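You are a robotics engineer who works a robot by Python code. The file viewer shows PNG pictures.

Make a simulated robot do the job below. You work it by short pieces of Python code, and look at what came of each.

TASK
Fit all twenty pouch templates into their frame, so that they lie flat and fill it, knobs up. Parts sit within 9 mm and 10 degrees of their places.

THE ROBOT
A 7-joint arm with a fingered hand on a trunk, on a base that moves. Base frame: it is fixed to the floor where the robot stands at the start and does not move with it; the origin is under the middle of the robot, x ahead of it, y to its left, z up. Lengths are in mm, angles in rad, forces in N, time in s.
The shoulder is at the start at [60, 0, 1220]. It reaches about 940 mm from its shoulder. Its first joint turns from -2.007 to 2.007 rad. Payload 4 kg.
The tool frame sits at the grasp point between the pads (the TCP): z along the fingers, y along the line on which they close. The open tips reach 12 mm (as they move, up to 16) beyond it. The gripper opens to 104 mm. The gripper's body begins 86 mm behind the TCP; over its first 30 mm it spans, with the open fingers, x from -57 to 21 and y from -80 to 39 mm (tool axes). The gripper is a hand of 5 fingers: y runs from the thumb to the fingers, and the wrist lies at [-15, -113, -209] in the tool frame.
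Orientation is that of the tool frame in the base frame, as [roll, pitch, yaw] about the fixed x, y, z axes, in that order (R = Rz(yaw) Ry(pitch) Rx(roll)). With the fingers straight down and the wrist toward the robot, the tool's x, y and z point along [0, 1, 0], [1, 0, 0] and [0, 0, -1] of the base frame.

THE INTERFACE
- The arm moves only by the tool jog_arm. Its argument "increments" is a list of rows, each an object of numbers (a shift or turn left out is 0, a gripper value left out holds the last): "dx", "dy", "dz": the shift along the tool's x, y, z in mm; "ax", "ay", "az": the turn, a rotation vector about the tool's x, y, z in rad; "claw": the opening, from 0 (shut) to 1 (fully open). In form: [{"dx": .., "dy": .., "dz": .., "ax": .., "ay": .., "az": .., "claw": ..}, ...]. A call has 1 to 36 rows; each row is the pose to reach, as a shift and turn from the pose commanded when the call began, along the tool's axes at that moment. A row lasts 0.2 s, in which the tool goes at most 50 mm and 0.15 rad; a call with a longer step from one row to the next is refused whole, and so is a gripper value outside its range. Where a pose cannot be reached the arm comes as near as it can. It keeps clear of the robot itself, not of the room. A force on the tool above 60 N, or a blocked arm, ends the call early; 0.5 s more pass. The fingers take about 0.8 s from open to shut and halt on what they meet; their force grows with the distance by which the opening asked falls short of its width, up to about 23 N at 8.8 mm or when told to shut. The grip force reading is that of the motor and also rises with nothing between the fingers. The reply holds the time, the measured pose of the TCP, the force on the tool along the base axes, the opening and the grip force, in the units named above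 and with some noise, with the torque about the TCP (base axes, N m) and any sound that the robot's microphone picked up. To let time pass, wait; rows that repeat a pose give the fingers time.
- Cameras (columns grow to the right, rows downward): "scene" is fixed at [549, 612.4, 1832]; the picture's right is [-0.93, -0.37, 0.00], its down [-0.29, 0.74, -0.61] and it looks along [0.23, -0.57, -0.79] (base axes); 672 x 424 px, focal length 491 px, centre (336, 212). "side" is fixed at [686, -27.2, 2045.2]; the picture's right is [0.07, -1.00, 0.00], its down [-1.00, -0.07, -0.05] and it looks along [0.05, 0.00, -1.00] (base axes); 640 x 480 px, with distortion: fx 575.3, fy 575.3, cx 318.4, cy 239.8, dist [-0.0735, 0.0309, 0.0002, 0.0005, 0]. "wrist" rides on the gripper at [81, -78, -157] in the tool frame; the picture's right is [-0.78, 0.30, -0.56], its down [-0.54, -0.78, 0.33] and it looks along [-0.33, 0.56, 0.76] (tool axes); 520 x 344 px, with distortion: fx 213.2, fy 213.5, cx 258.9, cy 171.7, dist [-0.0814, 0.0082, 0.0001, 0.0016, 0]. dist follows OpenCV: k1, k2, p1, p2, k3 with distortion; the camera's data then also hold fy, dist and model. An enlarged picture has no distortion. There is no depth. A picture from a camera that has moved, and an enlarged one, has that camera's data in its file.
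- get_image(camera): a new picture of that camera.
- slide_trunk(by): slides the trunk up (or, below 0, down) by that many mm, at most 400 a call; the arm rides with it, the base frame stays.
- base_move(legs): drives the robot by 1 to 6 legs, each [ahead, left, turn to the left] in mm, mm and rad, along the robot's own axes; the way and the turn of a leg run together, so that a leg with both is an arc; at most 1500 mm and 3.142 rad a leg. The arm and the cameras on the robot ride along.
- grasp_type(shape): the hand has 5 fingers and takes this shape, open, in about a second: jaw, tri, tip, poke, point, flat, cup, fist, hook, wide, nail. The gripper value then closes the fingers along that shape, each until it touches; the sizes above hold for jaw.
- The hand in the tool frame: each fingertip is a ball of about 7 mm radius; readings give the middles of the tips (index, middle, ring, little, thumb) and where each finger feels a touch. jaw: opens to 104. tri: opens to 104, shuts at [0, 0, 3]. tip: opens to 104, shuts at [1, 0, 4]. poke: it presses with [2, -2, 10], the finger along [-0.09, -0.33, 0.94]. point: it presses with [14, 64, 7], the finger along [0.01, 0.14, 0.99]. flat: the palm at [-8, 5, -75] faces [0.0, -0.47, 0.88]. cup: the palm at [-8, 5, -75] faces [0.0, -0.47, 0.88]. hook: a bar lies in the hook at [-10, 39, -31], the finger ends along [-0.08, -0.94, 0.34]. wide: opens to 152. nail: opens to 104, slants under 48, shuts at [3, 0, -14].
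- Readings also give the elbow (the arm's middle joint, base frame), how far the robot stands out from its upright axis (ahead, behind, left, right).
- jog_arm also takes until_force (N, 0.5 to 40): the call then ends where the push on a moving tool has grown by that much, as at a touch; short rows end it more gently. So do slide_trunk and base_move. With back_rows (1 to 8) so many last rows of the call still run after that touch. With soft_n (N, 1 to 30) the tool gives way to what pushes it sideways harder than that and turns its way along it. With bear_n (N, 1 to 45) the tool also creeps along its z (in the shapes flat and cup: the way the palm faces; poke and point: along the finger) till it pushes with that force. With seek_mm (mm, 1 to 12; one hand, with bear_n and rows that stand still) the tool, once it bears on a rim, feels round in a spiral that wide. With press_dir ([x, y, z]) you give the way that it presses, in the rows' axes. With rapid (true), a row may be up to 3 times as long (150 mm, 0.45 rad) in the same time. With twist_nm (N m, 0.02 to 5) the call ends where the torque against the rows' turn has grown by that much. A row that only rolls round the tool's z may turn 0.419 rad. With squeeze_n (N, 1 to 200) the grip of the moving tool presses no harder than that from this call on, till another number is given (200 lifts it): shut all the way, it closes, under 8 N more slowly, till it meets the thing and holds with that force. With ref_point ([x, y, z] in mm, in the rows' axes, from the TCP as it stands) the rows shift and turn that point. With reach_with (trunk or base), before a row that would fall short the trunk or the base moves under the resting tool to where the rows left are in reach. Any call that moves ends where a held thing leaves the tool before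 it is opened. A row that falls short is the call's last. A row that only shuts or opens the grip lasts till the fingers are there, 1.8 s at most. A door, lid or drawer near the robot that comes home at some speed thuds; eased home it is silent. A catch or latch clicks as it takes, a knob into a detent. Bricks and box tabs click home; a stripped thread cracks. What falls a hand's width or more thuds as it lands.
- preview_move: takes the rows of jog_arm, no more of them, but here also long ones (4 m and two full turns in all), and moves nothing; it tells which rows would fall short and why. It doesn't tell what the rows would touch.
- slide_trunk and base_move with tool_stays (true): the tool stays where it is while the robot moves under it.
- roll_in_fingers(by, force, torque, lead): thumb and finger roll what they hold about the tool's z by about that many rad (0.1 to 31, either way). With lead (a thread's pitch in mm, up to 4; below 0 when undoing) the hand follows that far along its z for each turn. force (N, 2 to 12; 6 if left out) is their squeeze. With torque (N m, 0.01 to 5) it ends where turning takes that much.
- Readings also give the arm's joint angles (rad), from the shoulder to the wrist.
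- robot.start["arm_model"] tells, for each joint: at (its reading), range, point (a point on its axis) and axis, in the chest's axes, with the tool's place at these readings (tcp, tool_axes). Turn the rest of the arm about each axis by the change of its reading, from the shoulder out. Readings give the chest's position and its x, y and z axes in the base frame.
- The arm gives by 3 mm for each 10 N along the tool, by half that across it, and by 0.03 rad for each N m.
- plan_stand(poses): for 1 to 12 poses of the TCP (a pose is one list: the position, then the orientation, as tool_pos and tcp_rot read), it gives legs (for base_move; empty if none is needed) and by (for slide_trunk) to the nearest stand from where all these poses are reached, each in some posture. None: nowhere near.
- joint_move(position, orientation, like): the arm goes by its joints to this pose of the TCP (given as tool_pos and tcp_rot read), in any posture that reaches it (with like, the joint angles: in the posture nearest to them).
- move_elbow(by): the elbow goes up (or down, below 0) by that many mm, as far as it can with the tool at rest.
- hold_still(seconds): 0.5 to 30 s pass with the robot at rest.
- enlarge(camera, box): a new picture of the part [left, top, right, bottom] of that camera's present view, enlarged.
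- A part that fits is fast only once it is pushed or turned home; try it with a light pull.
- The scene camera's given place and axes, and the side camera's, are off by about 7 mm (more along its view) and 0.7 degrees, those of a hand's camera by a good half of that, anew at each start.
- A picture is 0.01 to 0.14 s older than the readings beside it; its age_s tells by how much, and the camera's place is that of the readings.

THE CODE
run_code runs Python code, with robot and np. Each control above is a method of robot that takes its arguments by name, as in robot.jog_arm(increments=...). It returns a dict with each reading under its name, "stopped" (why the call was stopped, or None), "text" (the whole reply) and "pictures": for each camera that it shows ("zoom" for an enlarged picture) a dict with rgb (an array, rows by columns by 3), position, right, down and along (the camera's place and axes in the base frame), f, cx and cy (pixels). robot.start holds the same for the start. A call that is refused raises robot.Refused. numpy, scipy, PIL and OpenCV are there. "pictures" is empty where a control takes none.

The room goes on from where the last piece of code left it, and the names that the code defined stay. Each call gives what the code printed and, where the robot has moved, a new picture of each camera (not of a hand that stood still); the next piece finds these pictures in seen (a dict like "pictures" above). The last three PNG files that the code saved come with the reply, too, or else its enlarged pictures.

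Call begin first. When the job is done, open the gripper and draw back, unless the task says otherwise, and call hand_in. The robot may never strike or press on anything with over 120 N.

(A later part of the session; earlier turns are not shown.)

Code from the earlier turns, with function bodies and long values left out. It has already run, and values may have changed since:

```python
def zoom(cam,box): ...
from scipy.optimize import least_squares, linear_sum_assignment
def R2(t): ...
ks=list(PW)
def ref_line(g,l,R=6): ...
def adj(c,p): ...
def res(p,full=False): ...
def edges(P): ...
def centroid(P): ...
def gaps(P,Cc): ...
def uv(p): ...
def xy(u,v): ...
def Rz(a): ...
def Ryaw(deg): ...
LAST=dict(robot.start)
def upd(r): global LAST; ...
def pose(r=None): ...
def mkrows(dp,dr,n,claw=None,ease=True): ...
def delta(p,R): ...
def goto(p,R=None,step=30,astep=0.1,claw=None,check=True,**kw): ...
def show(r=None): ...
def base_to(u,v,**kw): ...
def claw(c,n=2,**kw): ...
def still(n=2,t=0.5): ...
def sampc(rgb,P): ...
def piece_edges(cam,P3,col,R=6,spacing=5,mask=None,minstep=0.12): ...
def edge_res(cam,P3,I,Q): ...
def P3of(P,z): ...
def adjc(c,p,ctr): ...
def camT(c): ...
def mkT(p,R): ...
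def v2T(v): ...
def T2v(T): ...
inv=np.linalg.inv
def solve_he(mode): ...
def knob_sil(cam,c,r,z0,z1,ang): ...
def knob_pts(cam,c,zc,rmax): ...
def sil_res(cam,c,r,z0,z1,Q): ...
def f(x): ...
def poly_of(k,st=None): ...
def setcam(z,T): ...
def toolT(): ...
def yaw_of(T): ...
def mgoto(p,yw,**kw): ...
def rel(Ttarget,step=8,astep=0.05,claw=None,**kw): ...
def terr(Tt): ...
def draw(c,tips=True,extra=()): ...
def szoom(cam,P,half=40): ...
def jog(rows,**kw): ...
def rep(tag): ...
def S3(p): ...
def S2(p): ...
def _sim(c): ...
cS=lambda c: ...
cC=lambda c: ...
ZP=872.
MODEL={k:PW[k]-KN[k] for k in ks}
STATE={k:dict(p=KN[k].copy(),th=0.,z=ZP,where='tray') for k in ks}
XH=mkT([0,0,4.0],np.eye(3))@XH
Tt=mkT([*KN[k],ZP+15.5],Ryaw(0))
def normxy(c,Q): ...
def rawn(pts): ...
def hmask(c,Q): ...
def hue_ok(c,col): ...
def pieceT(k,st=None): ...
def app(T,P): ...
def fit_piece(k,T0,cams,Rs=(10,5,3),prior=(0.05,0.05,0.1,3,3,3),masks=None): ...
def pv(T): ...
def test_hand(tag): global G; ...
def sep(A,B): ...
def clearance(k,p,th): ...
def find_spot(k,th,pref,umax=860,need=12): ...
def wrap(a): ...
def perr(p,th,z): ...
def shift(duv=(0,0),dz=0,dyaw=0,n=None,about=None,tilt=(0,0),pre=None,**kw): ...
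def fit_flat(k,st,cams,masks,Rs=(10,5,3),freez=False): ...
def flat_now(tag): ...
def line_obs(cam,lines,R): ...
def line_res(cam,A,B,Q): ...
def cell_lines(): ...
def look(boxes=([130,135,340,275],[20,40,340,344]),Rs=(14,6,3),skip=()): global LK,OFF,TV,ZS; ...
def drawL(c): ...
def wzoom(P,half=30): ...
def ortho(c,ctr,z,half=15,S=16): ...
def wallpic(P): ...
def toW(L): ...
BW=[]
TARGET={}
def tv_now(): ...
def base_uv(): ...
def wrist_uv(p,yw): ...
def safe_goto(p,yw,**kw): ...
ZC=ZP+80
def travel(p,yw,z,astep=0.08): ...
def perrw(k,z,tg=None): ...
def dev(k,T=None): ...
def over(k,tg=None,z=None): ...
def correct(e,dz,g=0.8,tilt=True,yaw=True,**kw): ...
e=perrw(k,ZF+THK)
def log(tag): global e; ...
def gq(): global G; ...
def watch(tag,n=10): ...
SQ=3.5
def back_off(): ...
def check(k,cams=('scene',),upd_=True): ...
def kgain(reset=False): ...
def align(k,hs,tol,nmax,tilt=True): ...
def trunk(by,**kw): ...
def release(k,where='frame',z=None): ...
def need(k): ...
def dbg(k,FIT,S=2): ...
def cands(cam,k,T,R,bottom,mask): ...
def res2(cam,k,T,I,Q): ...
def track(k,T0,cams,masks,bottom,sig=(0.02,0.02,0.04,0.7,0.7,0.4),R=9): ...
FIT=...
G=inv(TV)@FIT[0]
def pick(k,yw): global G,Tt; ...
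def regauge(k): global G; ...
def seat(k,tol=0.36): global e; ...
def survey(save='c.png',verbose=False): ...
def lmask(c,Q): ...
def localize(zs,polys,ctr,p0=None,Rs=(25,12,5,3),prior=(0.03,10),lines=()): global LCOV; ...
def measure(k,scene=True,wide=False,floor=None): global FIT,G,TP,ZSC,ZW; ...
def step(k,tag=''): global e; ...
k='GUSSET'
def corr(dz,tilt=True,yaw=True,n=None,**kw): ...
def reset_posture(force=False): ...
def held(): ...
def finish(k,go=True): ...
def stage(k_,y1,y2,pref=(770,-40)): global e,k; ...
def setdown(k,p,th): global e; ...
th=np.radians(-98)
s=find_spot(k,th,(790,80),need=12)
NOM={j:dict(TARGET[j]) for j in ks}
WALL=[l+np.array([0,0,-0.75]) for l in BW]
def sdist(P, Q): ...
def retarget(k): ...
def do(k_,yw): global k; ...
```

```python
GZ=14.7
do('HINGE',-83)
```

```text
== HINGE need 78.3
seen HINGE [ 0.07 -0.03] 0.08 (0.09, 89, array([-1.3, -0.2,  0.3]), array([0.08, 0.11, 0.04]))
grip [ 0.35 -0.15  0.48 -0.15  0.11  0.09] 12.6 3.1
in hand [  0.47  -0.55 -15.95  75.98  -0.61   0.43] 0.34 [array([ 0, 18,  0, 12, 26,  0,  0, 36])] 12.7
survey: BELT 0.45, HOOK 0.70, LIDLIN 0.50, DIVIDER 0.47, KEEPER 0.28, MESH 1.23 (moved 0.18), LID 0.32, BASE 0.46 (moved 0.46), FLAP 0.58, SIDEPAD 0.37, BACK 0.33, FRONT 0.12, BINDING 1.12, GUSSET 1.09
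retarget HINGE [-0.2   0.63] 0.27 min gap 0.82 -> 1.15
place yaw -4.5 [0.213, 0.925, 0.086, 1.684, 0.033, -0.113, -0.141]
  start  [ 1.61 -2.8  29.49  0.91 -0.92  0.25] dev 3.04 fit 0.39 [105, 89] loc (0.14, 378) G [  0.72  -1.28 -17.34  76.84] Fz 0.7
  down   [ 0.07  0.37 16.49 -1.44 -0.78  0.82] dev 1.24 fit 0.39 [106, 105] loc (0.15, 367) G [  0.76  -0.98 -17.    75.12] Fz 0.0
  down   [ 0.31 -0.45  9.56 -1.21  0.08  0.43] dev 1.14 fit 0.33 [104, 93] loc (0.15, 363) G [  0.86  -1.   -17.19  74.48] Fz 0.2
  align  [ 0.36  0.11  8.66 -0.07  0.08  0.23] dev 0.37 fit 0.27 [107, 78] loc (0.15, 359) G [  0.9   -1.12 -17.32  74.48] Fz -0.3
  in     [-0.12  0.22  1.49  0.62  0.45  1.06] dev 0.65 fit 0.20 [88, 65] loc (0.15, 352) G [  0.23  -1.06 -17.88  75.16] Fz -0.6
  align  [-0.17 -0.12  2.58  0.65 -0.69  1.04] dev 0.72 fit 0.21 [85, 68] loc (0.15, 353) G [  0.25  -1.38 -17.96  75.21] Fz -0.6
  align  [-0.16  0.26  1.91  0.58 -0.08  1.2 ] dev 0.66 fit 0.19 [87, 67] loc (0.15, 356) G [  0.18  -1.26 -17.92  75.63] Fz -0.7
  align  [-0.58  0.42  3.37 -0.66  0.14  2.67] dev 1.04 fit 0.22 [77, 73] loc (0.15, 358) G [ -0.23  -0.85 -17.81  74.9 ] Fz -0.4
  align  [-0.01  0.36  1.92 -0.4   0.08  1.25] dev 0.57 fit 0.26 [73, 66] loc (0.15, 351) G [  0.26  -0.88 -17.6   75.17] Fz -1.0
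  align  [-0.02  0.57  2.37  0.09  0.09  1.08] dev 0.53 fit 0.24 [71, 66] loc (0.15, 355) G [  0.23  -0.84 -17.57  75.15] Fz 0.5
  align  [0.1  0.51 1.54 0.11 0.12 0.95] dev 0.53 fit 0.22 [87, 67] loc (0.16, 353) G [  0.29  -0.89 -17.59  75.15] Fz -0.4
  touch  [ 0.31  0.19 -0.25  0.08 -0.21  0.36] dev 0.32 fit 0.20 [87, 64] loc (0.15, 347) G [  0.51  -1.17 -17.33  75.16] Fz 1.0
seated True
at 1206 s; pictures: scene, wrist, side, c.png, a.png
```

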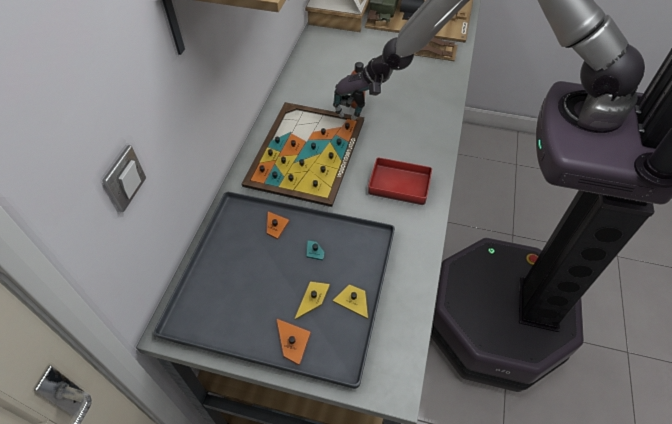

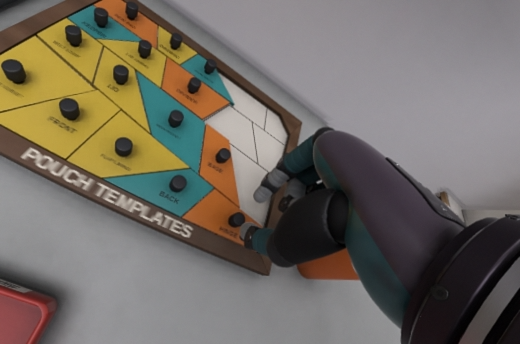

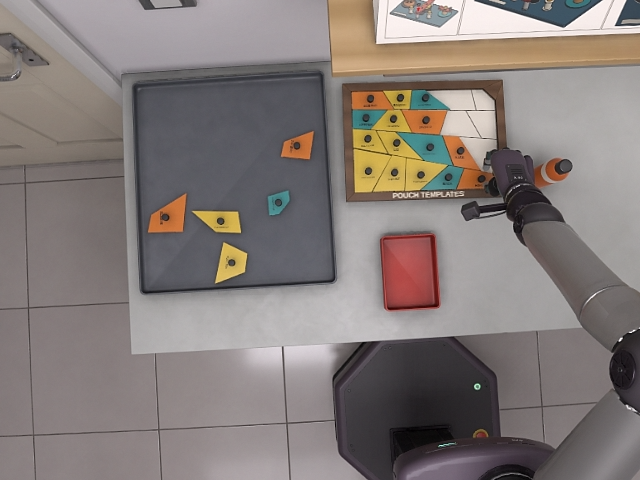

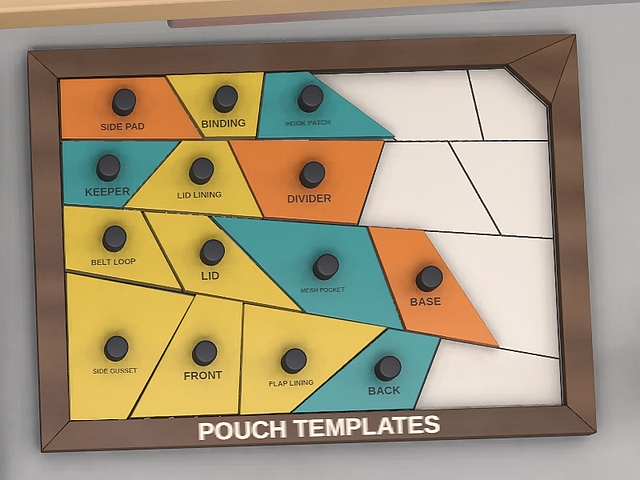

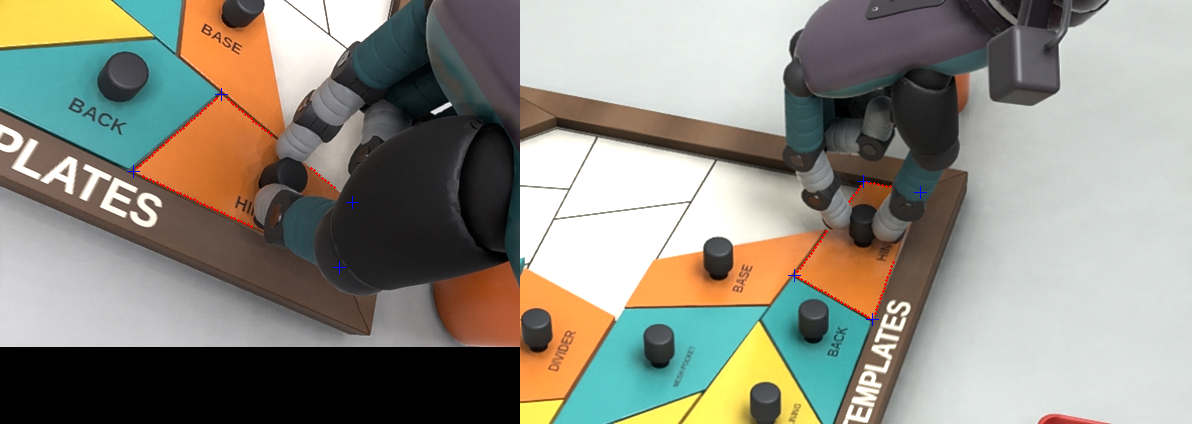

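```python
do('SLEEVE',-95)
```

```text
== SLEEVE need 90.7
seen SLEEVE [-0.04  0.04] -0.08 (0.14, 105, array([-4. ,  1.4, -0.3]), array([ 0.04, -0.16, -0.1 ]))
grip [-0.33 -0.01 -0.43  0.09 -0.13  0.28] 16.7 3.7
in hand [ -0.04   0.37 -14.22  88.17   1.67   0.17] 0.35 [array([23, 29, 23, 22, 55,  0,  0, 23])] 16.7
survey: BELT 0.46, HOOK 0.70, LIDLIN 0.50, DIVIDER 0.47, KEEPER 0.28, MESH 1.23, HINGE 0.44 (moved 0.22) fit0.38, LID 0.32, BASE 0.44, FLAP 0.58, SIDEPAD 0.38, BACK 0.35, FRONT 0.12, BINDING 1.13, GUSSET 1.09
retarget SLEEVE [ 0.15 -0.03] 0.1 min gap 1.14 -> 1.25
place yaw -4.5 [0.232, 1.011, 0.096, 1.47, -0.007, 0.019, -0.134]
  start  [ 5.35 -2.29 30.61 -0.31 -0.86 -1.41] dev 5.86 fit 0.39 [204, 160] loc (0.17, 527) G [  0.5    0.29 -15.16  87.48] Fz 0.0
  down   [ 0.03 -0.75 15.62 -0.53 -0.51 -0.44] dev 1.04 fit 0.27 [208, 159] loc (0.18, 519) G [  0.53   0.21 -15.24  87.24] Fz 0.2
  down   [-0.04 -0.04  9.71  0.71 -0.68  0.13] dev 0.72 fit 0.26 [211, 156] loc (0.14, 483) G [  0.64   0.21 -14.9   88.  ] Fz 0.1
  align  [-0.11  0.02  8.9   0.23 -0.69  0.25] dev 0.31 fit 0.28 [210, 155] loc (0.16, 483) G [  0.61   0.26 -14.79  88.01] Fz -0.5
  in     [ 0.04  0.    2.48  0.17 -0.82  0.3 ] dev 0.16 fit 0.18 [133, 97] loc (0.16, 474) G [  0.68   0.35 -14.85  87.96] Fz -0.1
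  touch  [ 0.05  0.17 -0.12  0.22 -0.13  0.32] dev 0.35 fit 0.20 [131, 97] loc (0.15, 469) G [  0.77   0.1  -14.26  88.02] Fz 1.1
seated True
at 1253 s; pictures: scene, wrist, side, c.png, a.png
```

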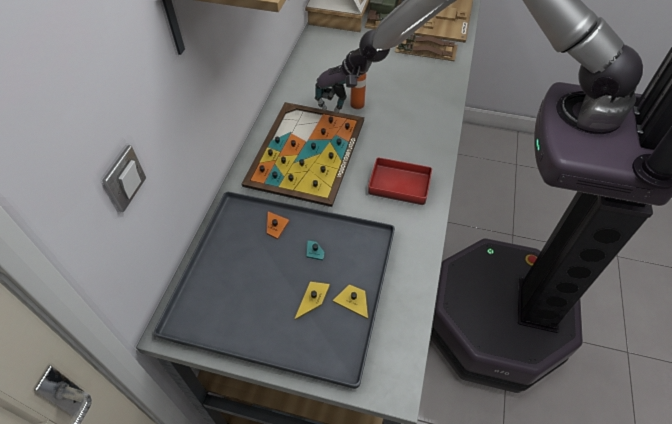

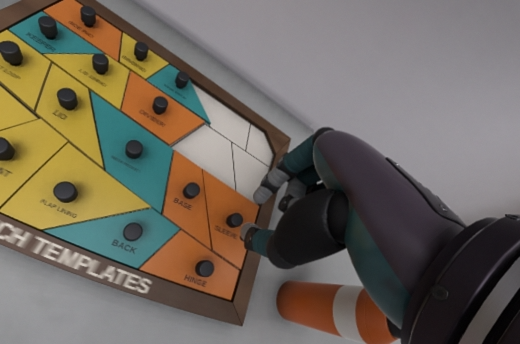

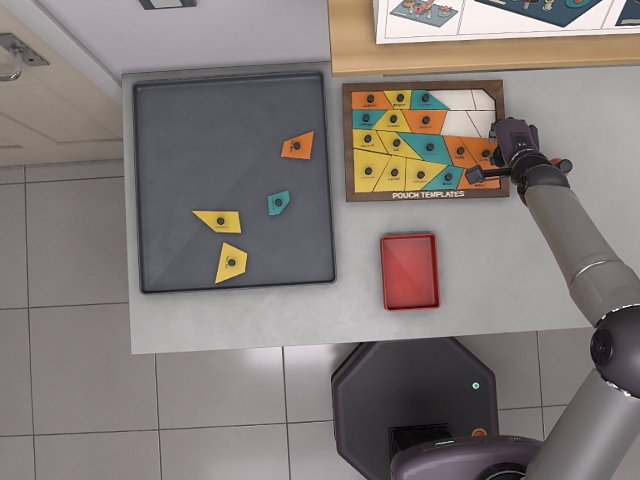

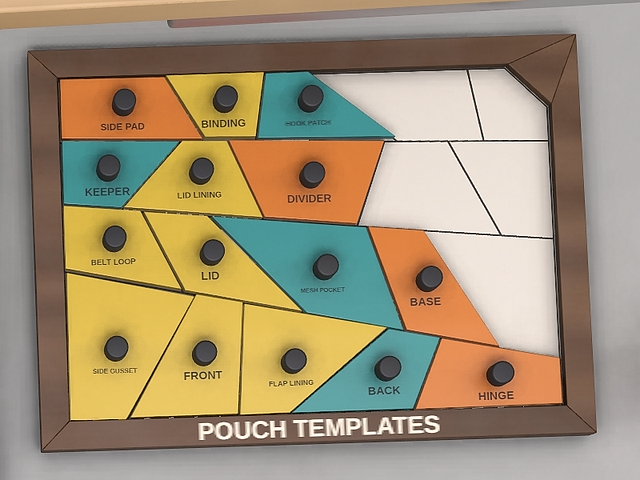

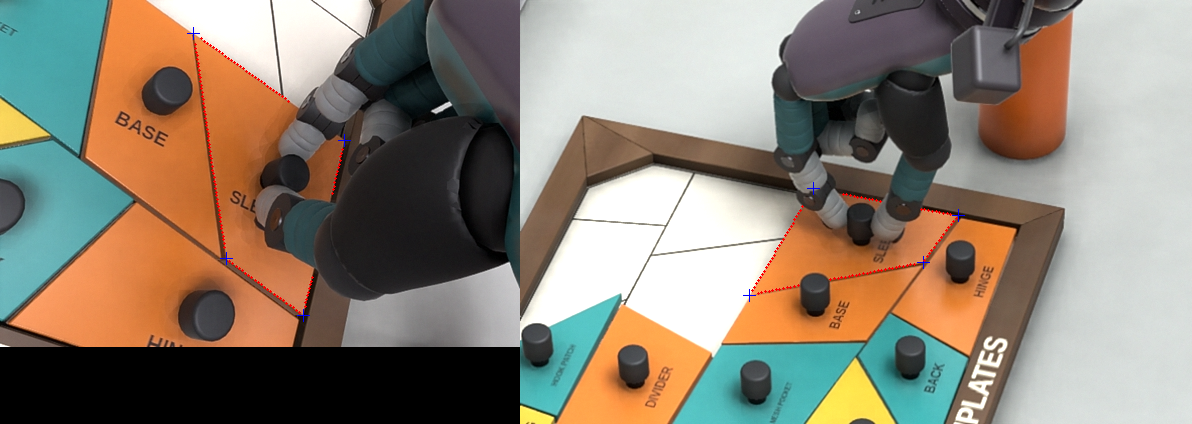

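```python
def travel(p,yw,z,astep=0.08):
    T=tv_now(); w=wrist_uv(p,yw); b=base_uv()
    if T[2,3]<ZC-10: safe_goto([*T[:2,3],ZC],yaw_of(T)); T=tv_now()
    d=np.hypot(w[0]-b[0]-60,w[1]-b[1])
    if (d>645 and abs(w[1]-b[1])>40) or abs(w[1]-b[1])>200:
        vb=float(np.clip(w[1],-400,260)); c=uv(T[:3,3])
        vv=float(np.clip(max(uv(p)[1],-420)-vb,-110,110)); 
        v_mid=float(np.clip(b[1]+vv,-440,230))
        safe_goto([*xy(min(c[0],900,max(uv(p)[0],780)),v_mid),ZC],np.clip(yw,-30,30),astep=astep)
        r=base_to(222,vb); assert not r['stopped']; assert base_uv()[0]<236,base_uv()
        still(1)
    safe_goto([*p[:2],ZC],yw,astep=astep)
    if z<ZC: safe_goto([*p[:2],z],yw)
    still(1)
do('PULL',-85)
do('CORNER',-3)
```

```text
== PULL need 97.4
seen PULL [0.05 0.06] 0.17 (0.15, 148, array([-2.3,  1.1,  2.2]), array([-0.33,  0.6 ,  0.07]))
grip [-0.4   0.21  0.03  0.34 -0.2   0.37] 9.9 3.7
in hand [  0.84   1.05 -15.    78.12  -0.04   0.12] 0.34 [array([32,  8, 20, 40,  0,  0,  0, 58])] 9.4
survey: BELT 0.46, HOOK 0.70, LIDLIN 0.50, DIVIDER 0.47, KEEPER 0.28, MESH 1.22, HINGE 0.44 fit0.40, LID 0.32, BASE 0.69 (moved 0.23), FLAP 0.58, SLEEVE 0.46, SIDEPAD 0.38, BACK 0.35, FRONT 0.12, BINDING 1.13, GUSSET 1.09
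retarget PULL [-0.33  0.26] 0.34 min gap 1.21 -> 1.2
place yaw 12.5 [0.419, 1.25, 0.616, 1.119, -0.78, 0.323, 0.084]
  start  [ 2.07 -0.78 30.53  0.53 -0.39  0.98] dev 2.24 fit 0.43 [157, 142] loc (0.18, 576) G [  0.22   1.1  -14.83  79.15] Fz 0.1
  down   [-0.49 -0.07 15.67  0.41 -0.11  0.23] dev 0.75 fit 0.31 [177, 143] loc (0.17, 584) G [  0.3    1.   -15.01  79.03] Fz -0.6
  down   [-0.37 -0.06  9.74 -0.12 -0.18  0.28] dev 0.46 fit 0.31 [177, 126] loc (0.17, 554) G [  0.33   1.02 -15.05  79.01] Fz -1.2
  align  [-0.27 -0.59  8.82  0.25 -0.04 -0.53] dev 0.62 fit 0.31 [178, 127] loc (0.17, 551) G [  0.28   0.8  -15.03  79.39] Fz -1.0
  align  [-0.22  0.03 10.23  1.83  0.42 -2.88] dev 1.43 fit 0.27 [174, 135] loc (0.16, 547) G [  0.41   0.53 -14.72  80.96] Fz -0.4
  align  [ 1.05 -0.32  8.51 -0.03  0.01 -0.31] dev 1.08 fit 0.25 [176, 122] loc (0.17, 553) G [  0.77   0.48 -14.76  80.55] Fz -0.3
  align  [ 0.26 -0.2  10.59 -0.03 -0.04 -0.37] dev 0.30 fit 0.27 [175, 135] loc (0.17, 562) G [  0.79   0.49 -14.78  80.53] Fz -0.7
  in     [ 0.35 -0.21  2.09 -0.03 -0.06 -0.37] dev 0.37 fit 0.16 [119, 84] loc (0.17, 543) G [  0.76   0.49 -14.8   80.55] Fz -0.3
  align  [ 0.24  0.48  0.99 -0.02  0.   -0.33] dev 0.55 fit 0.16 [119, 83] loc (0.17, 541) G [  0.78   0.37 -14.86  80.56] Fz -1.2
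  align  [ 0.22  0.56  2.28 -1.65 -0.32  1.07] dev 1.61 fit 0.22 [120, 85] loc (0.16, 534) G [  0.71   0.68 -14.83  78.92] Fz -0.7
  align  [-0.91  0.14  1.62 -0.77 -0.52  2.12] dev 1.55 fit 0.18 [119, 83] loc (0.17, 539) G [  0.38   0.81 -14.59  78.65] Fz -0.4
  align  [ 0.03 -0.18  2.81 -0.49 -0.58  2.2 ] dev 0.35 fit 0.21 [118, 83] loc (0.16, 537) G [  0.37   0.85 -14.6   78.43] Fz 0.3
  touch  [ 0.76 -0.39 -0.27 -0.1   0.1   0.39] dev 0.82 fit 0.19 [121, 83] loc (0.18, 541) G [  0.75   0.5  -14.17  78.84] Fz 1.1
  lift   [ 0.12 -0.88  1.53  2.78 -1.02  0.71] dev 3.16 fit 0.25 [118, 85] loc (0.15, 546) G [  0.52  -0.09 -14.71  81.68] Fz -0.1
  align  [ 0.   -0.24  2.65  0.29 -0.8   1.23] dev 0.46 fit 0.24 [119, 83] loc (0.16, 542) G [  0.68   0.34 -14.72  81.44] Fz 0.0
  align  [ 0.09 -0.04  1.43 -2.03 -0.64  0.66] dev 1.60 fit 0.20 [120, 84] loc (0.15, 537) G [  0.76   0.69 -14.88  79.11] Fz -0.6
  align  [ 0.5  -0.2   2.31 -0.93 -0.28  0.6 ] dev 0.87 fit 0.21 [120, 84] loc (0.15, 542) G [  0.66   0.72 -14.88  78.89] Fz -0.9
  align  [ 0.76 -0.55  1.12  3.31 -0.44  0.3 ] dev 3.58 fit 0.37 [117, 83] loc (0.17, 536) G [  0.78  -0.11 -15.17  82.15] Fz -0.4
  align  [ 0.46  0.4   3.12  0.14 -0.64  0.21] dev 0.58 fit 0.34 [118, 85] loc (0.26, 545) G [  0.81   0.22 -14.9   81.83] Fz -0.3
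  align  [ 0.63  0.14  1.56  0.1  -0.62  0.25] dev 0.65 fit 0.31 [119, 85] loc (0.24, 542) G [  0.8    0.26 -14.79  81.8 ] Fz -0.1
  touch  [-0.06  0.45 -0.32 -2.06  0.4   0.42] dev 1.84 fit 0.34 [117, 82] loc (0.24, 523) G [  0.88   0.85 -14.36  79.67] Fz 0.3
  lift   [-0.58  0.38  2.3  -0.11 -0.88  1.84] dev 0.70 fit 0.37 [121, 84] loc (0.25, 532) G [  0.35   0.7  -14.55  79.96] Fz -0.6
  align  [-0.49  0.24  1.34 -0.13 -0.91  1.95] dev 0.61 fit 0.34 [121, 84] loc (0.24, 533) G [  0.33   0.7  -14.49  79.93] Fz -0.1
  align  [-0.05 -1.07  1.23 -0.05 -0.85  1.83] dev 0.96 fit 0.38 [120, 84] loc (0.25, 522) G [  0.37   0.54 -14.68  80.02] Fz -1.2
  align  [-0.05 -0.26  3.57 -0.11 -0.93  1.91] dev 0.25 fit 0.40 [121, 84] loc (0.25, 527) G [  0.33   0.74 -14.51  79.96] Fz -0.6
  touch  [ 0.39 -0.12 -0.24  0.31  0.13  0.54] dev 0.54 fit 0.35 [120, 83] loc (0.25, 529) G [  0.73   0.63 -14.24  80.41] Fz 0.8
  lift   [ 0.14  0.07  1.93  3.24 -1.18  1.33] dev 2.68 fit 0.37 [117, 84] loc (0.25, 520) G [  0.31   0.4  -14.6   83.3 ] Fz -0.1
  align  [ 0.08  0.26  2.84 -2.98 -1.75  1.29] dev 2.44 fit 0.39 [121, 88] loc (0.26, 527) G [  0.11   0.58 -14.73  79.57] Fz -0.4
  align  [ 0.07 -0.03  1.09 -0.55 -0.96  1.88] dev 0.37 fit 0.36 [121, 84] loc (0.26, 519) G [  0.09   0.69 -14.64  80.01] Fz -0.4
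  touch  [ 0.52 -0.01 -0.3  -0.4   0.19  0.57] dev 0.68 fit 0.35 [120, 83] loc (0.26, 525) G [  0.45   0.76 -14.48  80.18] Fz 0.8
  lift   [-1.2  -0.24  1.54  1.25 -0.74  1.8 ] dev 1.97 fit 0.38 [115, 83] loc (0.27, 533) G [ -0.13   0.49 -14.91  81.32] Fz 0.1
  align  [-0.1  -0.34  2.5   2.85 -0.96  2.13] dev 2.64 fit 0.41 [118, 85] loc (0.27, 525) G [ -0.19   0.39 -15.11  83.81] Fz 0.0
  align  [-0.1   0.7   1.5  -2.41 -1.34  1.77] dev 2.17 fit 0.35 [120, 85] loc (0.27, 527) G [ -0.14   0.51 -15.17  80.85] Fz -0.3
  align  [-0.17  0.14  2.72 -0.81 -0.19 -0.29] dev 0.87 fit 0.39 [120, 85] loc (0.26, 524) G [  0.22   0.85 -14.97  80.9 ] Fz -0.7
  align  [ 0.16  0.09  1.71  0.2  -0.02 -0.66] dev 0.21 fit 0.38 [120, 84] loc (0.28, 515) G [  0.23   0.86 -14.93  80.9 ] Fz 0.1
  touch  [ 0.11 -0.01 -0.15  0.35  0.19  0.4 ] dev 0.35 fit 0.36 [119, 83] loc (0.27, 520) G [  0.12   0.92 -14.9   81.04] Fz 0.3
seated True
== CORNER need 2.7
Traceback (most recent call last):
  File "code59", line 17, in <module>
    do('CORNER',-3)
    ~~^^^^^^^^^^^^^
  File "code56", line 18, in do
    k=k_; print('==',k,'need',round(need(k),1)); reset_posture(); pick(k,yw);
                                                                  ~~~~^^^^^^
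  File "code39", line 21, in pick
    travel(st['p'],yw,z0+55); look(Rs=(20,8,3)); assert LK[1]>60 and LK[0]<0.4,LK
                                                        ^^^^^^^^^^^^^^^^^^^^^^
AssertionError: (0.07, 58, array([-2.9, -0.2, -1.5]), array([-0.02, -0.04, -0.12]))
at 1355 s; pictures: scene, wrist, side, c.png, a.png
```

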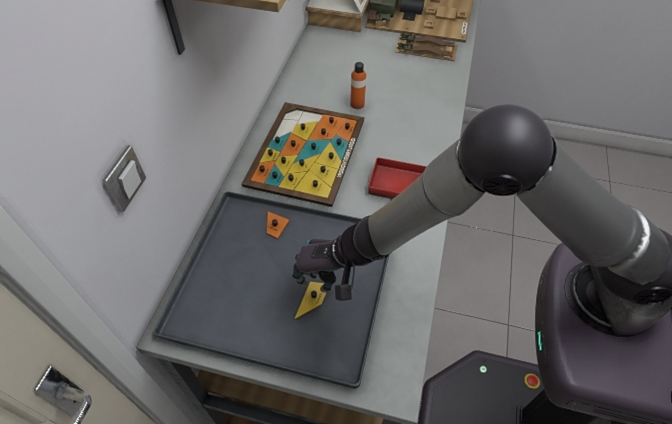

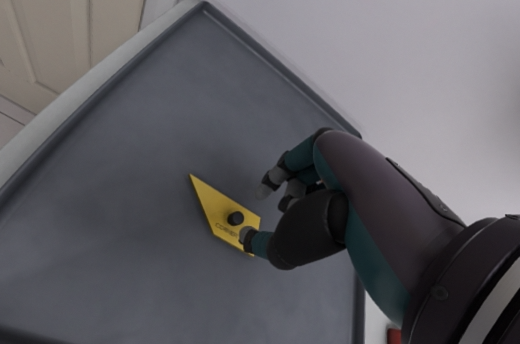

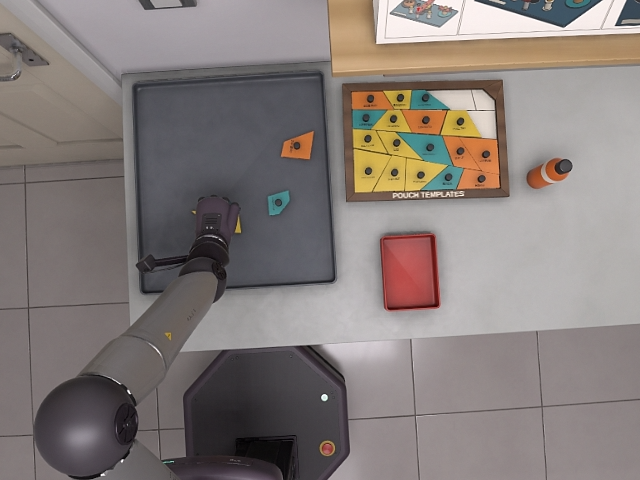

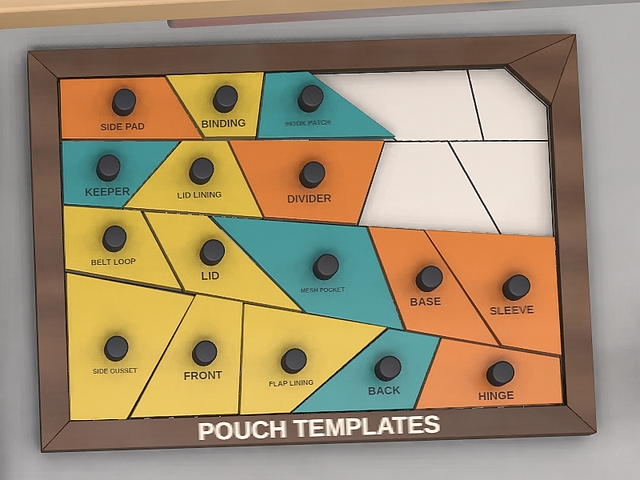

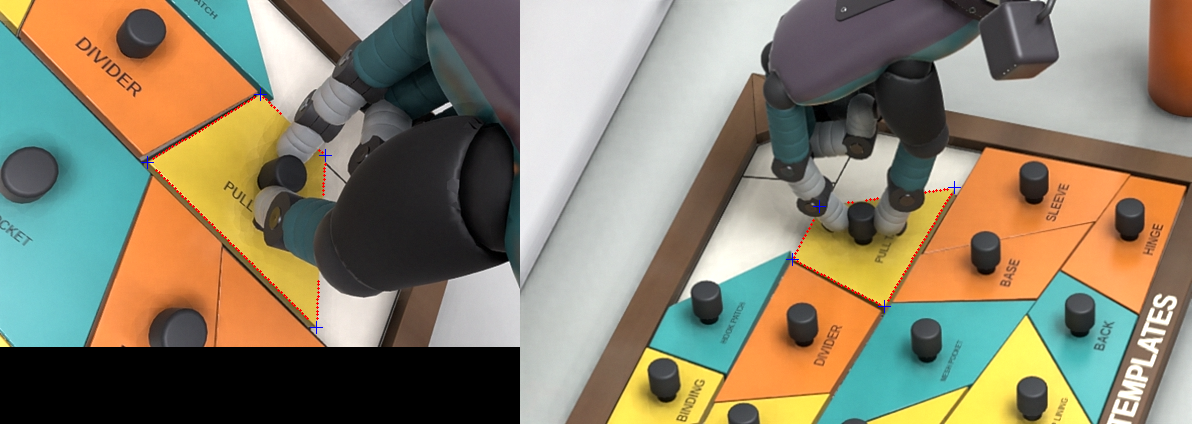

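```python
survey()
def pick(k,yw):
    global G,Tt
    st=STATE[k]; z0=st['z']; op=0.25 if st['where']=='tray' else 0.2
    if abs(LAST['width']-104*op)>3: claw(op)
    travel(st['p'],yw,z0+55); look(Rs=(20,8,3)); assert LK[1]>28 and LK[0]<0.4 and np.abs(LK[2]).max()<7,LK
    s1,o=fit_flat(k,st,[setcam(zoom('wrist',[150,150,320,290]),TV@XH)],[hmask]); print('seen',k,uv(s1['p']-st['p']),np.degrees(wrap(s1['th']-st['th'])).round(2),LK,LCOV)
    assert np.linalg.norm(s1['p']-st['p'])<2
    pk=st['p']-Ryaw(yw)[:2,0]*0.2
    Tt=mkT([*pk,z0+33],Ryaw(yw)); rel(Tt); still(1); look(Rs=(8,3))
    e=terr(Tt); assert np.abs(e[:3]).max()<3,e
    r=shift(-e[:2]*0.7,dz=-(e[2]+33-GZ),n=4,until_force=6); assert not r['stopped']; still(1); look(Rs=(8,3)); Tt[2,3]=z0+GZ; e=terr(Tt)
    for i in range(4):
        et=Ryaw(yw)[:2,:2].T@xy(*e[:2])
        if abs(et[0])<0.55 and abs(et[1])<1.0 and abs(e[2])<1.0: break
        shift(-e[:2]*0.6,dz=-e[2]*0.7); still(1); look(Rs=(8,3)); e=terr(Tt)
    print('robot z over plate',LAST['tool_pos'][2]-z0); assert abs(LAST['tool_pos'][2]-z0-GZ)<3
    G=inv(TV)@pieceT(k)
    r=jog([dict(claw=0.17),dict(claw=0.0),dict(claw=0.0)],squeeze_n=SQ)
    for i in range(4):
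        if r['finger_force']>SQ*0.7 and r['width']<17: break
        r=jog([dict(claw=0.0)]*3)
    print('grip',e,r['width'],r['finger_force'])
    assert held()
    st['where']='hand'
    jog([dict(dz=-3),dict(dz=-9),dict(dz=-18),dict(dz=-30)]); still(1); regauge(k)
k='CORNER'; pick(k,-3); retarget(k)
```

```text
survey: BELT 0.46, HOOK 0.71, LIDLIN 0.49, DIVIDER 0.76 (moved 0.40), KEEPER 0.29, MESH 1.72 (moved 0.49), HINGE 0.44 fit0.39, LID 0.32, BASE 0.96 (moved 0.80), FLAP 0.61 (moved 0.58), SLEEVE 1.52 (moved 1.62), SIDEPAD 0.37, BACK 0.38, FRONT 0.11, BINDING 1.13, PULL 0.77 (moved 0.40), GUSSET 1.09
seen CORNER [-0.01 -0.02] -0.01 (0.06, 60, array([-0.6,  1.1,  0.3]), array([ 0.02, -0.09, -0.08])) [0.61 0.7  0.33 0.63 0.64 1.01]
robot z over plate 13.799999999999955
grip [-0.61 -0.31 -0.86  0.1   0.08 -0.22] 11.4 3.7
in hand [   0.99    0.11  -14.2  -106.27   -0.29   -1.22] 0.22 [array([ 0, 10, 45, 44,  0, 26, 40,  0])] 10.0
retarget CORNER [0.27 0.05] -0.11 min gap 0.75 -> 0.92
at 1366 s; pictures: scene, wrist, side, c.png
```

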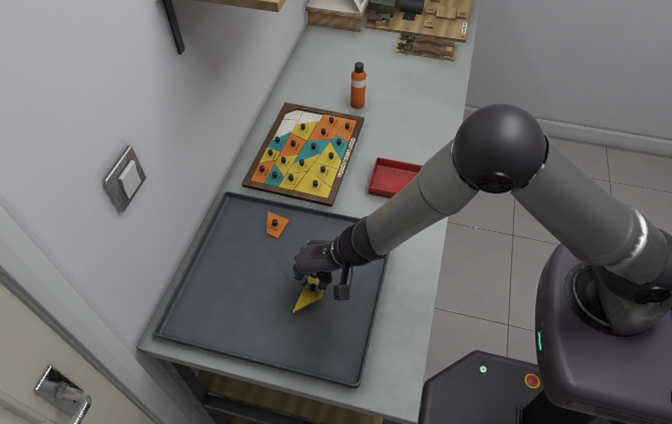

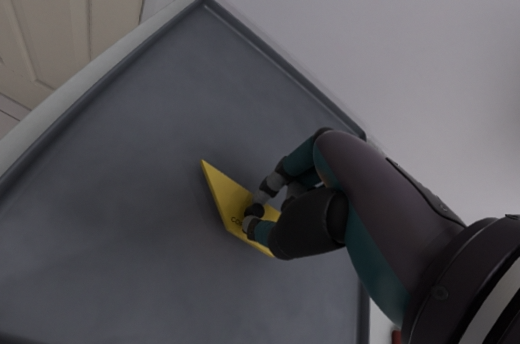

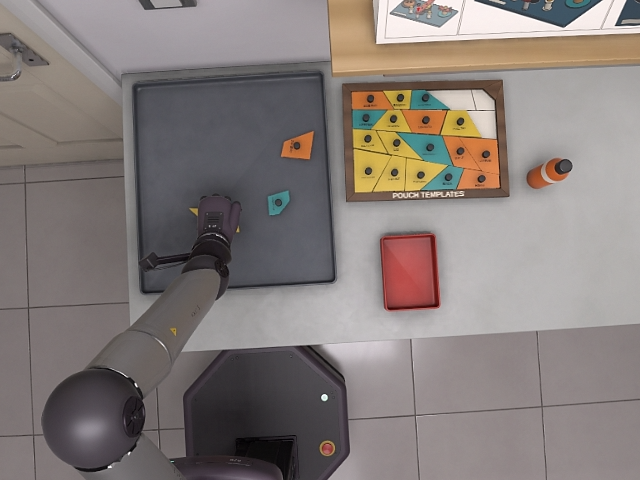

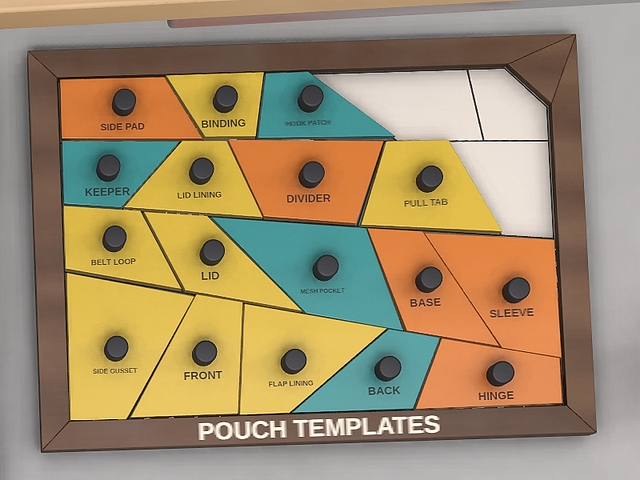

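```python
seat.__defaults__=(0.45,)
finish(k)
k='ZIP'; print('==',k,need(k)); reset_posture(); pick(k,-88); survey(); retarget(k); show()
```

```text
place yaw 1.0 [0.286, 1.333, 0.541, 0.857, -0.806, 0.433, 0.298]
  start  [ 4.17  0.79 29.07  0.95 -1.53  1.68] dev 4.68 fit 0.33 [147, 121] loc (0.18, 471) G [   0.48   -0.11  -15.27 -105.63] Fz -0.3
  down   [-0.62 -0.36 15.41  0.18 -0.08 -0.35] dev 0.63 fit 0.28 [172, 128] loc (0.19, 493) G [   0.51   -0.2   -15.43 -105.44] Fz -0.1
  down   [-0.84  0.39 10.43 -1.29 -0.02  1.72] dev 1.77 fit 0.33 [176, 137] loc (0.17, 454) G [   0.02   -0.01  -15.13 -106.91] Fz -1.6
  align  [-0.17 -0.08  8.94 -0.48  0.03  0.57] dev 0.51 fit 0.34 [181, 134] loc (0.18, 449) G [  -0.06    0.1   -14.92 -106.97] Fz 0.2
  align  [ 0.01 -0.12  9.92  0.02 -0.02  0.59] dev 0.13 fit 0.34 [179, 132] loc (0.18, 461) G [  -0.09    0.1   -14.88 -106.98] Fz -0.6
  in     [ 0.19 -0.06  2.98 -0.22 -0.19  1.06] dev 0.43 fit 0.15 [112, 88] loc (0.17, 451) G [  -0.16    0.33  -14.82 -107.22] Fz -0.9
  touch  [ 0.54  0.51 -0.34 -0.26 -0.16  0.09] dev 0.82 fit 0.15 [112, 87] loc (0.17, 443) G [   0.04    0.33  -14.55 -107.27] Fz 0.4
  lift   [-0.3   0.21  1.82 -0.37 -0.06  0.87] dev 0.57 fit 0.14 [113, 86] loc (0.17, 452) G [  -0.22    0.42  -14.81 -107.36] Fz -1.0
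  align  [-0.15  0.03  2.63  0.07 -0.19  0.97] dev 0.22 fit 0.14 [113, 86] loc (0.18, 456) G [  -0.24    0.38  -14.81 -107.41] Fz 0.5
  touch  [ 0.23 -0.05 -0.13  0.02 -0.1   0.38] dev 0.24 fit 0.12 [113, 86] loc (0.18, 444) G [  -0.      0.36  -14.77 -107.48] Fz 0.5
seated True
== ZIP 98.1781599621832
seen ZIP [-0.   -0.02] -0.05 (0.22, 221, array([-3.3,  2.4,  1.5]), array([-0.04,  0.06, -0.11])) [0.2  0.26 0.09 0.36 0.25 0.67]
robot z over plate 15.899999999999977
grip [ 0.25  0.38  0.65 -0.31 -0.    0.08] 9.0 3.6
in hand [ -2.13   0.43 -15.47  81.34   3.36   0.01] 0.3 [array([13, 22, 14, 17, 38,  0,  0, 19])] 8.2
survey: BELT 0.46, HOOK 0.57, LIDLIN 0.49, DIVIDER 0.76, CORNER 0.93 (moved 1.15), KEEPER 0.28, MESH 1.72, HINGE 0.44 fit0.39, LID 0.32, BASE 0.96, FLAP 0.61, SLEEVE 1.52, SIDEPAD 0.37, BACK 0.38, FRONT 0.11, BINDING 1.12, PULL 0.77, GUSSET 1.09
retarget ZIP [ 0.12 -0.1 ] -0.1 min gap 0.7 -> 0.82
t 1414.5 pos [943.5  30.5 916.6] uv [940.04 -86.35] rot [3.139, 0.0, 0.166] F [-0.1, -0.7, -0.4] w 8.2 ff 3.5 q [-0.106, 1.335, -0.267, 0.806, -0.452, 1.052, 1.805] elb [610.8, 140.8, 1307.2] base [214.0, 52.2, 0.121]
at 1415 s; pictures: scene, wrist, side, a.png, c.png
```

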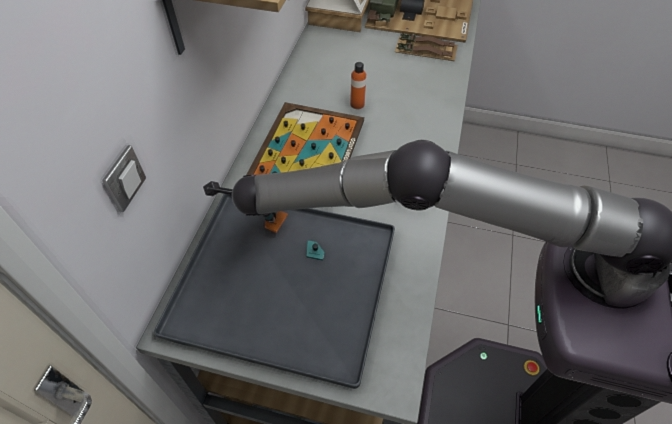

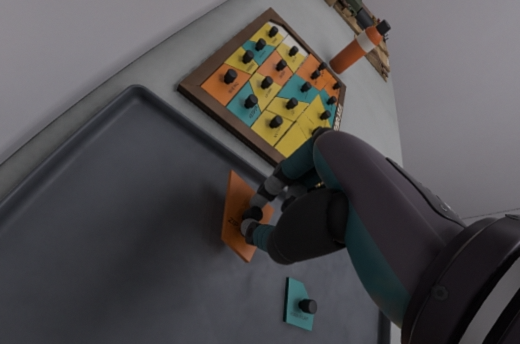

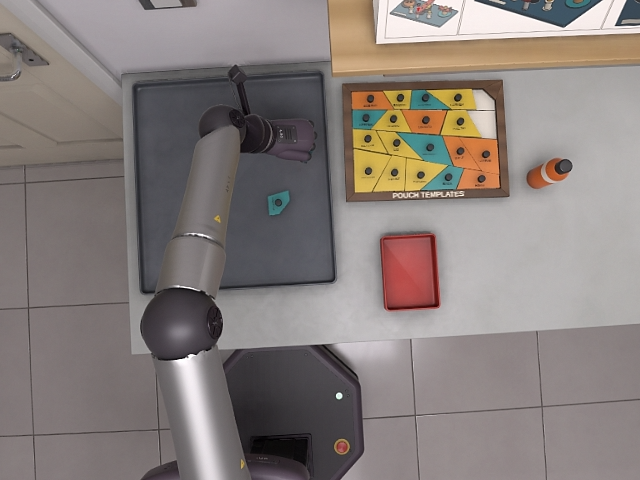

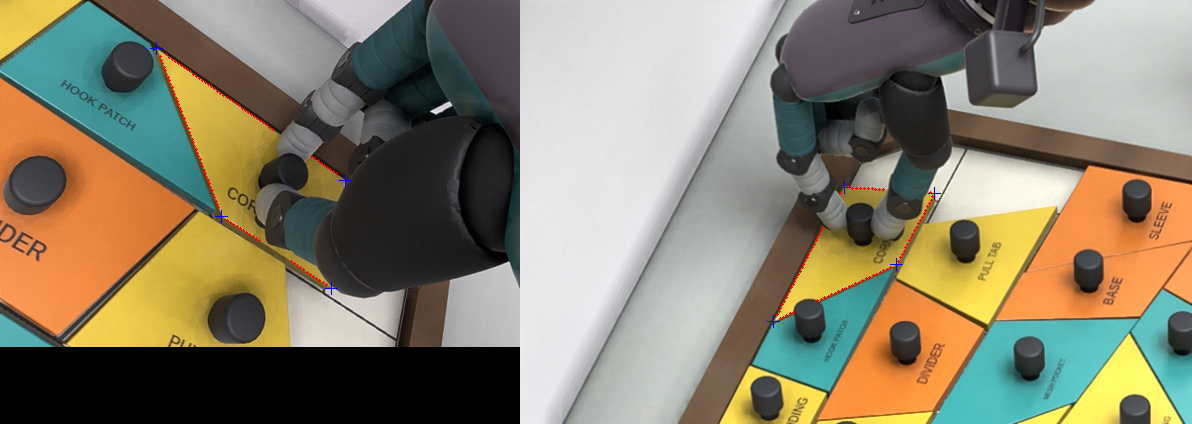

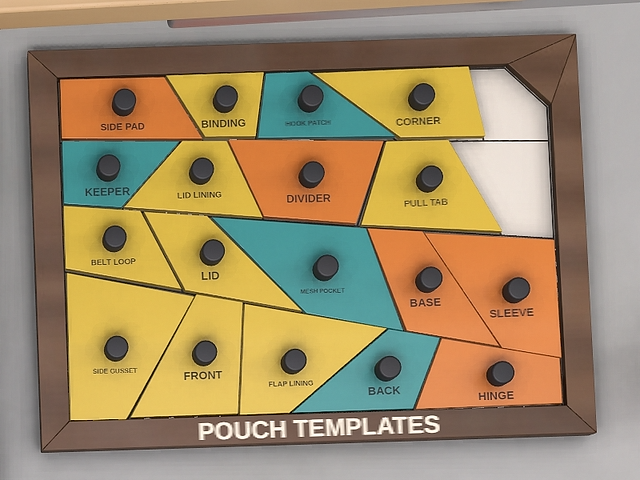

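```python
finish(k)
k='RAIN'; print('==',k,need(k)); reset_posture(); pick(k,-84); survey(); retarget(k); show()
```

```text
place yaw 9.7 [0.583, 1.302, 0.75, 1.124, -0.953, 0.375, 0.106]
  start  [ 0.93 -1.07 32.68  0.1  -0.3   1.56] dev 1.10 fit 0.38 [127, 107] loc (0.17, 544) G [ -1.52   0.8  -15.59  81.16] Fz -0.7
  down   [-0.59 -0.38 15.26  1.17 -0.18 -0.26] dev 1.02 fit 0.30 [160, 114] loc (0.19, 544) G [ -1.51   0.58 -15.67  82.23] Fz -0.2
  down   [ 0.78  0.16  9.47  0.09  0.16 -0.36] dev 0.80 fit 0.27 [162, 113] loc (0.19, 518) G [ -1.53   0.63 -15.56  82.21] Fz -0.2
  align  [-0.1   0.37  8.8   0.07  0.15 -0.33] dev 0.43 fit 0.27 [161, 113] loc (0.19, 518) G [ -1.56   0.67 -15.48  82.21] Fz -1.3
  in     [-0.    0.43  2.18  0.28  0.02 -0.29] dev 0.60 fit 0.21 [98, 71] loc (0.17, 493) G [ -1.53   0.62 -15.52  82.43] Fz -0.4
  align  [ 0.1   0.03  1.23  0.14  0.19 -0.18] dev 0.16 fit 0.21 [101, 71] loc (0.16, 490) G [ -1.54   0.67 -15.53  82.29] Fz 0.2
  touch  [ 0.79 -1.01 -0.28  1.01 -0.18 -0.02] dev 1.53 fit 0.22 [99, 69] loc (0.18, 491) G [ -1.07  -0.12 -15.67  83.18] Fz 0.8
  lift   [-0.45 -1.02  0.98  0.19 -0.52  2.33] dev 1.13 fit 0.26 [99, 71] loc (0.16, 494) G [ -1.87   0.06 -15.61  83.35] Fz -0.5
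  align  [-0.68 -0.66  3.44  0.26 -1.24  2.56] dev 0.79 fit 0.24 [99, 72] loc (0.17, 497) G [ -1.99  -0.01 -15.42  83.44] Fz -0.3
  align  [-0.97  0.14  1.76  0.3  -1.32  2.53] dev 0.98 fit 0.25 [99, 73] loc (0.18, 501) G [ -1.98  -0.1  -15.45  83.48] Fz -0.1
  align  [ 0.17 -0.02  1.87 -0.37 -1.34  2.68] dev 0.38 fit 0.23 [99, 72] loc (0.17, 497) G [ -1.96  -0.05 -15.49  83.32] Fz 0.0
  touch  [ 0.7  -0.23  0.25 -0.12 -0.4   1.06] dev 0.78 fit 0.22 [99, 72] loc (0.18, 497) G [ -1.51   0.02 -15.43  83.54] Fz 0.4
  lift   [-1.11  0.09  2.19 -2.6   0.09  0.41] dev 2.25 fit 0.26 [96, 73] loc (0.2, 495) G [ -2.07   0.67 -15.6   81.05] Fz -0.4
  align  [-1.35 -0.04  1.77  0.86 -0.63  2.2 ] dev 1.38 fit 0.26 [98, 71] loc (0.22, 493) G [ -2.64   0.43 -15.16  82.28] Fz 0.4
  align  [ 0.51  0.38  2.42  0.37 -0.52  1.95] dev 0.62 fit 0.20 [98, 71] loc (0.22, 499) G [ -2.67   0.45 -15.11  82.29] Fz -0.1
  align  [ 0.86 -0.06  1.58  2.26  0.21  1.64] dev 1.70 fit 0.32 [100, 70] loc (0.21, 496) G [ -2.49   0.28 -15.11  84.66] Fz 0.8
  align  [ 0.12  0.09  2.31 -0.1  -0.17  0.79] dev 0.18 fit 0.27 [96, 71] loc (0.2, 492) G [ -2.15   0.31 -15.37  83.94] Fz -0.1
  touch  [-0.04  0.77 -0.23 -2.29 -0.05  0.28] dev 1.55 fit 0.23 [99, 74] loc (0.2, 488) G [ -2.07   0.42 -15.21  81.75] Fz 0.8
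  lift   [ 0.01 -0.1   2.08  0.71 -0.33  1.26] dev 0.48 fit 0.24 [100, 69] loc (0.21, 497) G [ -2.21   0.38 -15.27  83.08] Fz 0.0
  align  [-0.12  0.24  1.29  0.75 -0.19  1.33] dev 0.84 fit 0.21 [100, 71] loc (0.21, 494) G [ -2.21   0.33 -15.31  83.11] Fz 0.5
  align  [-0.1   0.21  2.33  0.21 -0.34  1.41] dev 0.39 fit 0.24 [100, 70] loc (0.21, 492) G [ -2.24   0.38 -15.24  83.06] Fz -0.1
  touch  [ 0.38 -0.4  -0.32  0.27 -0.29  0.07] dev 0.53 fit 0.24 [100, 71] loc (0.23, 500) G [ -1.89   0.15 -15.23  83.13] Fz 1.0
seated True
== RAIN 85.34228814644986
posture [-0.098, 0.433, 0.04, 2.005, -0.99, 0.108, 1.082] -> [-0.281, 0.438, -0.178, 2.005, -0.154, 0.066, 0.291]
seen RAIN [-0.02  0.  ] -0.03 (0.14, 127, array([-2.6,  0.5,  1.7]), array([-0.06,  0.09, -0.02])) [0.24 0.31 0.11 0.51 0.38 1.  ]
robot z over plate 16.0
grip [-0.42  0.01  0.94  0.15 -0.02 -0.15] 8.2 3.3
in hand [ -0.93   0.55 -15.73 173.76   0.84  -1.98] 0.31 [array([12,  4, 11,  0,  0, 24, 27,  0,  0,  0])] 7.0
survey: BELT 0.45, HOOK 0.57, LIDLIN 0.49, DIVIDER 0.79, ZIP 0.37 (moved 0.22), CORNER 0.94, KEEPER 0.28, MESH 1.72, HINGE 0.44 fit0.39, LID 0.32, BASE 0.96, FLAP 0.61, SLEEVE 1.58 (moved 0.16), SIDEPAD 0.37, BACK 0.38, FRONT 0.11, BINDING 1.13, PULL 0.61 (moved 1.19), GUSSET 1.09
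retarget RAIN [ 0.09 -0.13] 0.09 min gap 0.6 -> 0.77
t 1488.3 pos [824.5  59.3 917. ] uv [825.51 -43.06] rot [-3.137, -0.006, 0.234] F [0.0, -0.7, -0.6] w 7.0 ff 3.9 q [-0.574, 1.316, -0.979, 1.463, 0.485, 0.667, 1.253] elb [530.8, 332.2, 1301.3] base [207.5, 103.7, 0.127]
at 1488 s; pictures: scene, wrist, side, a.png, c.png
```

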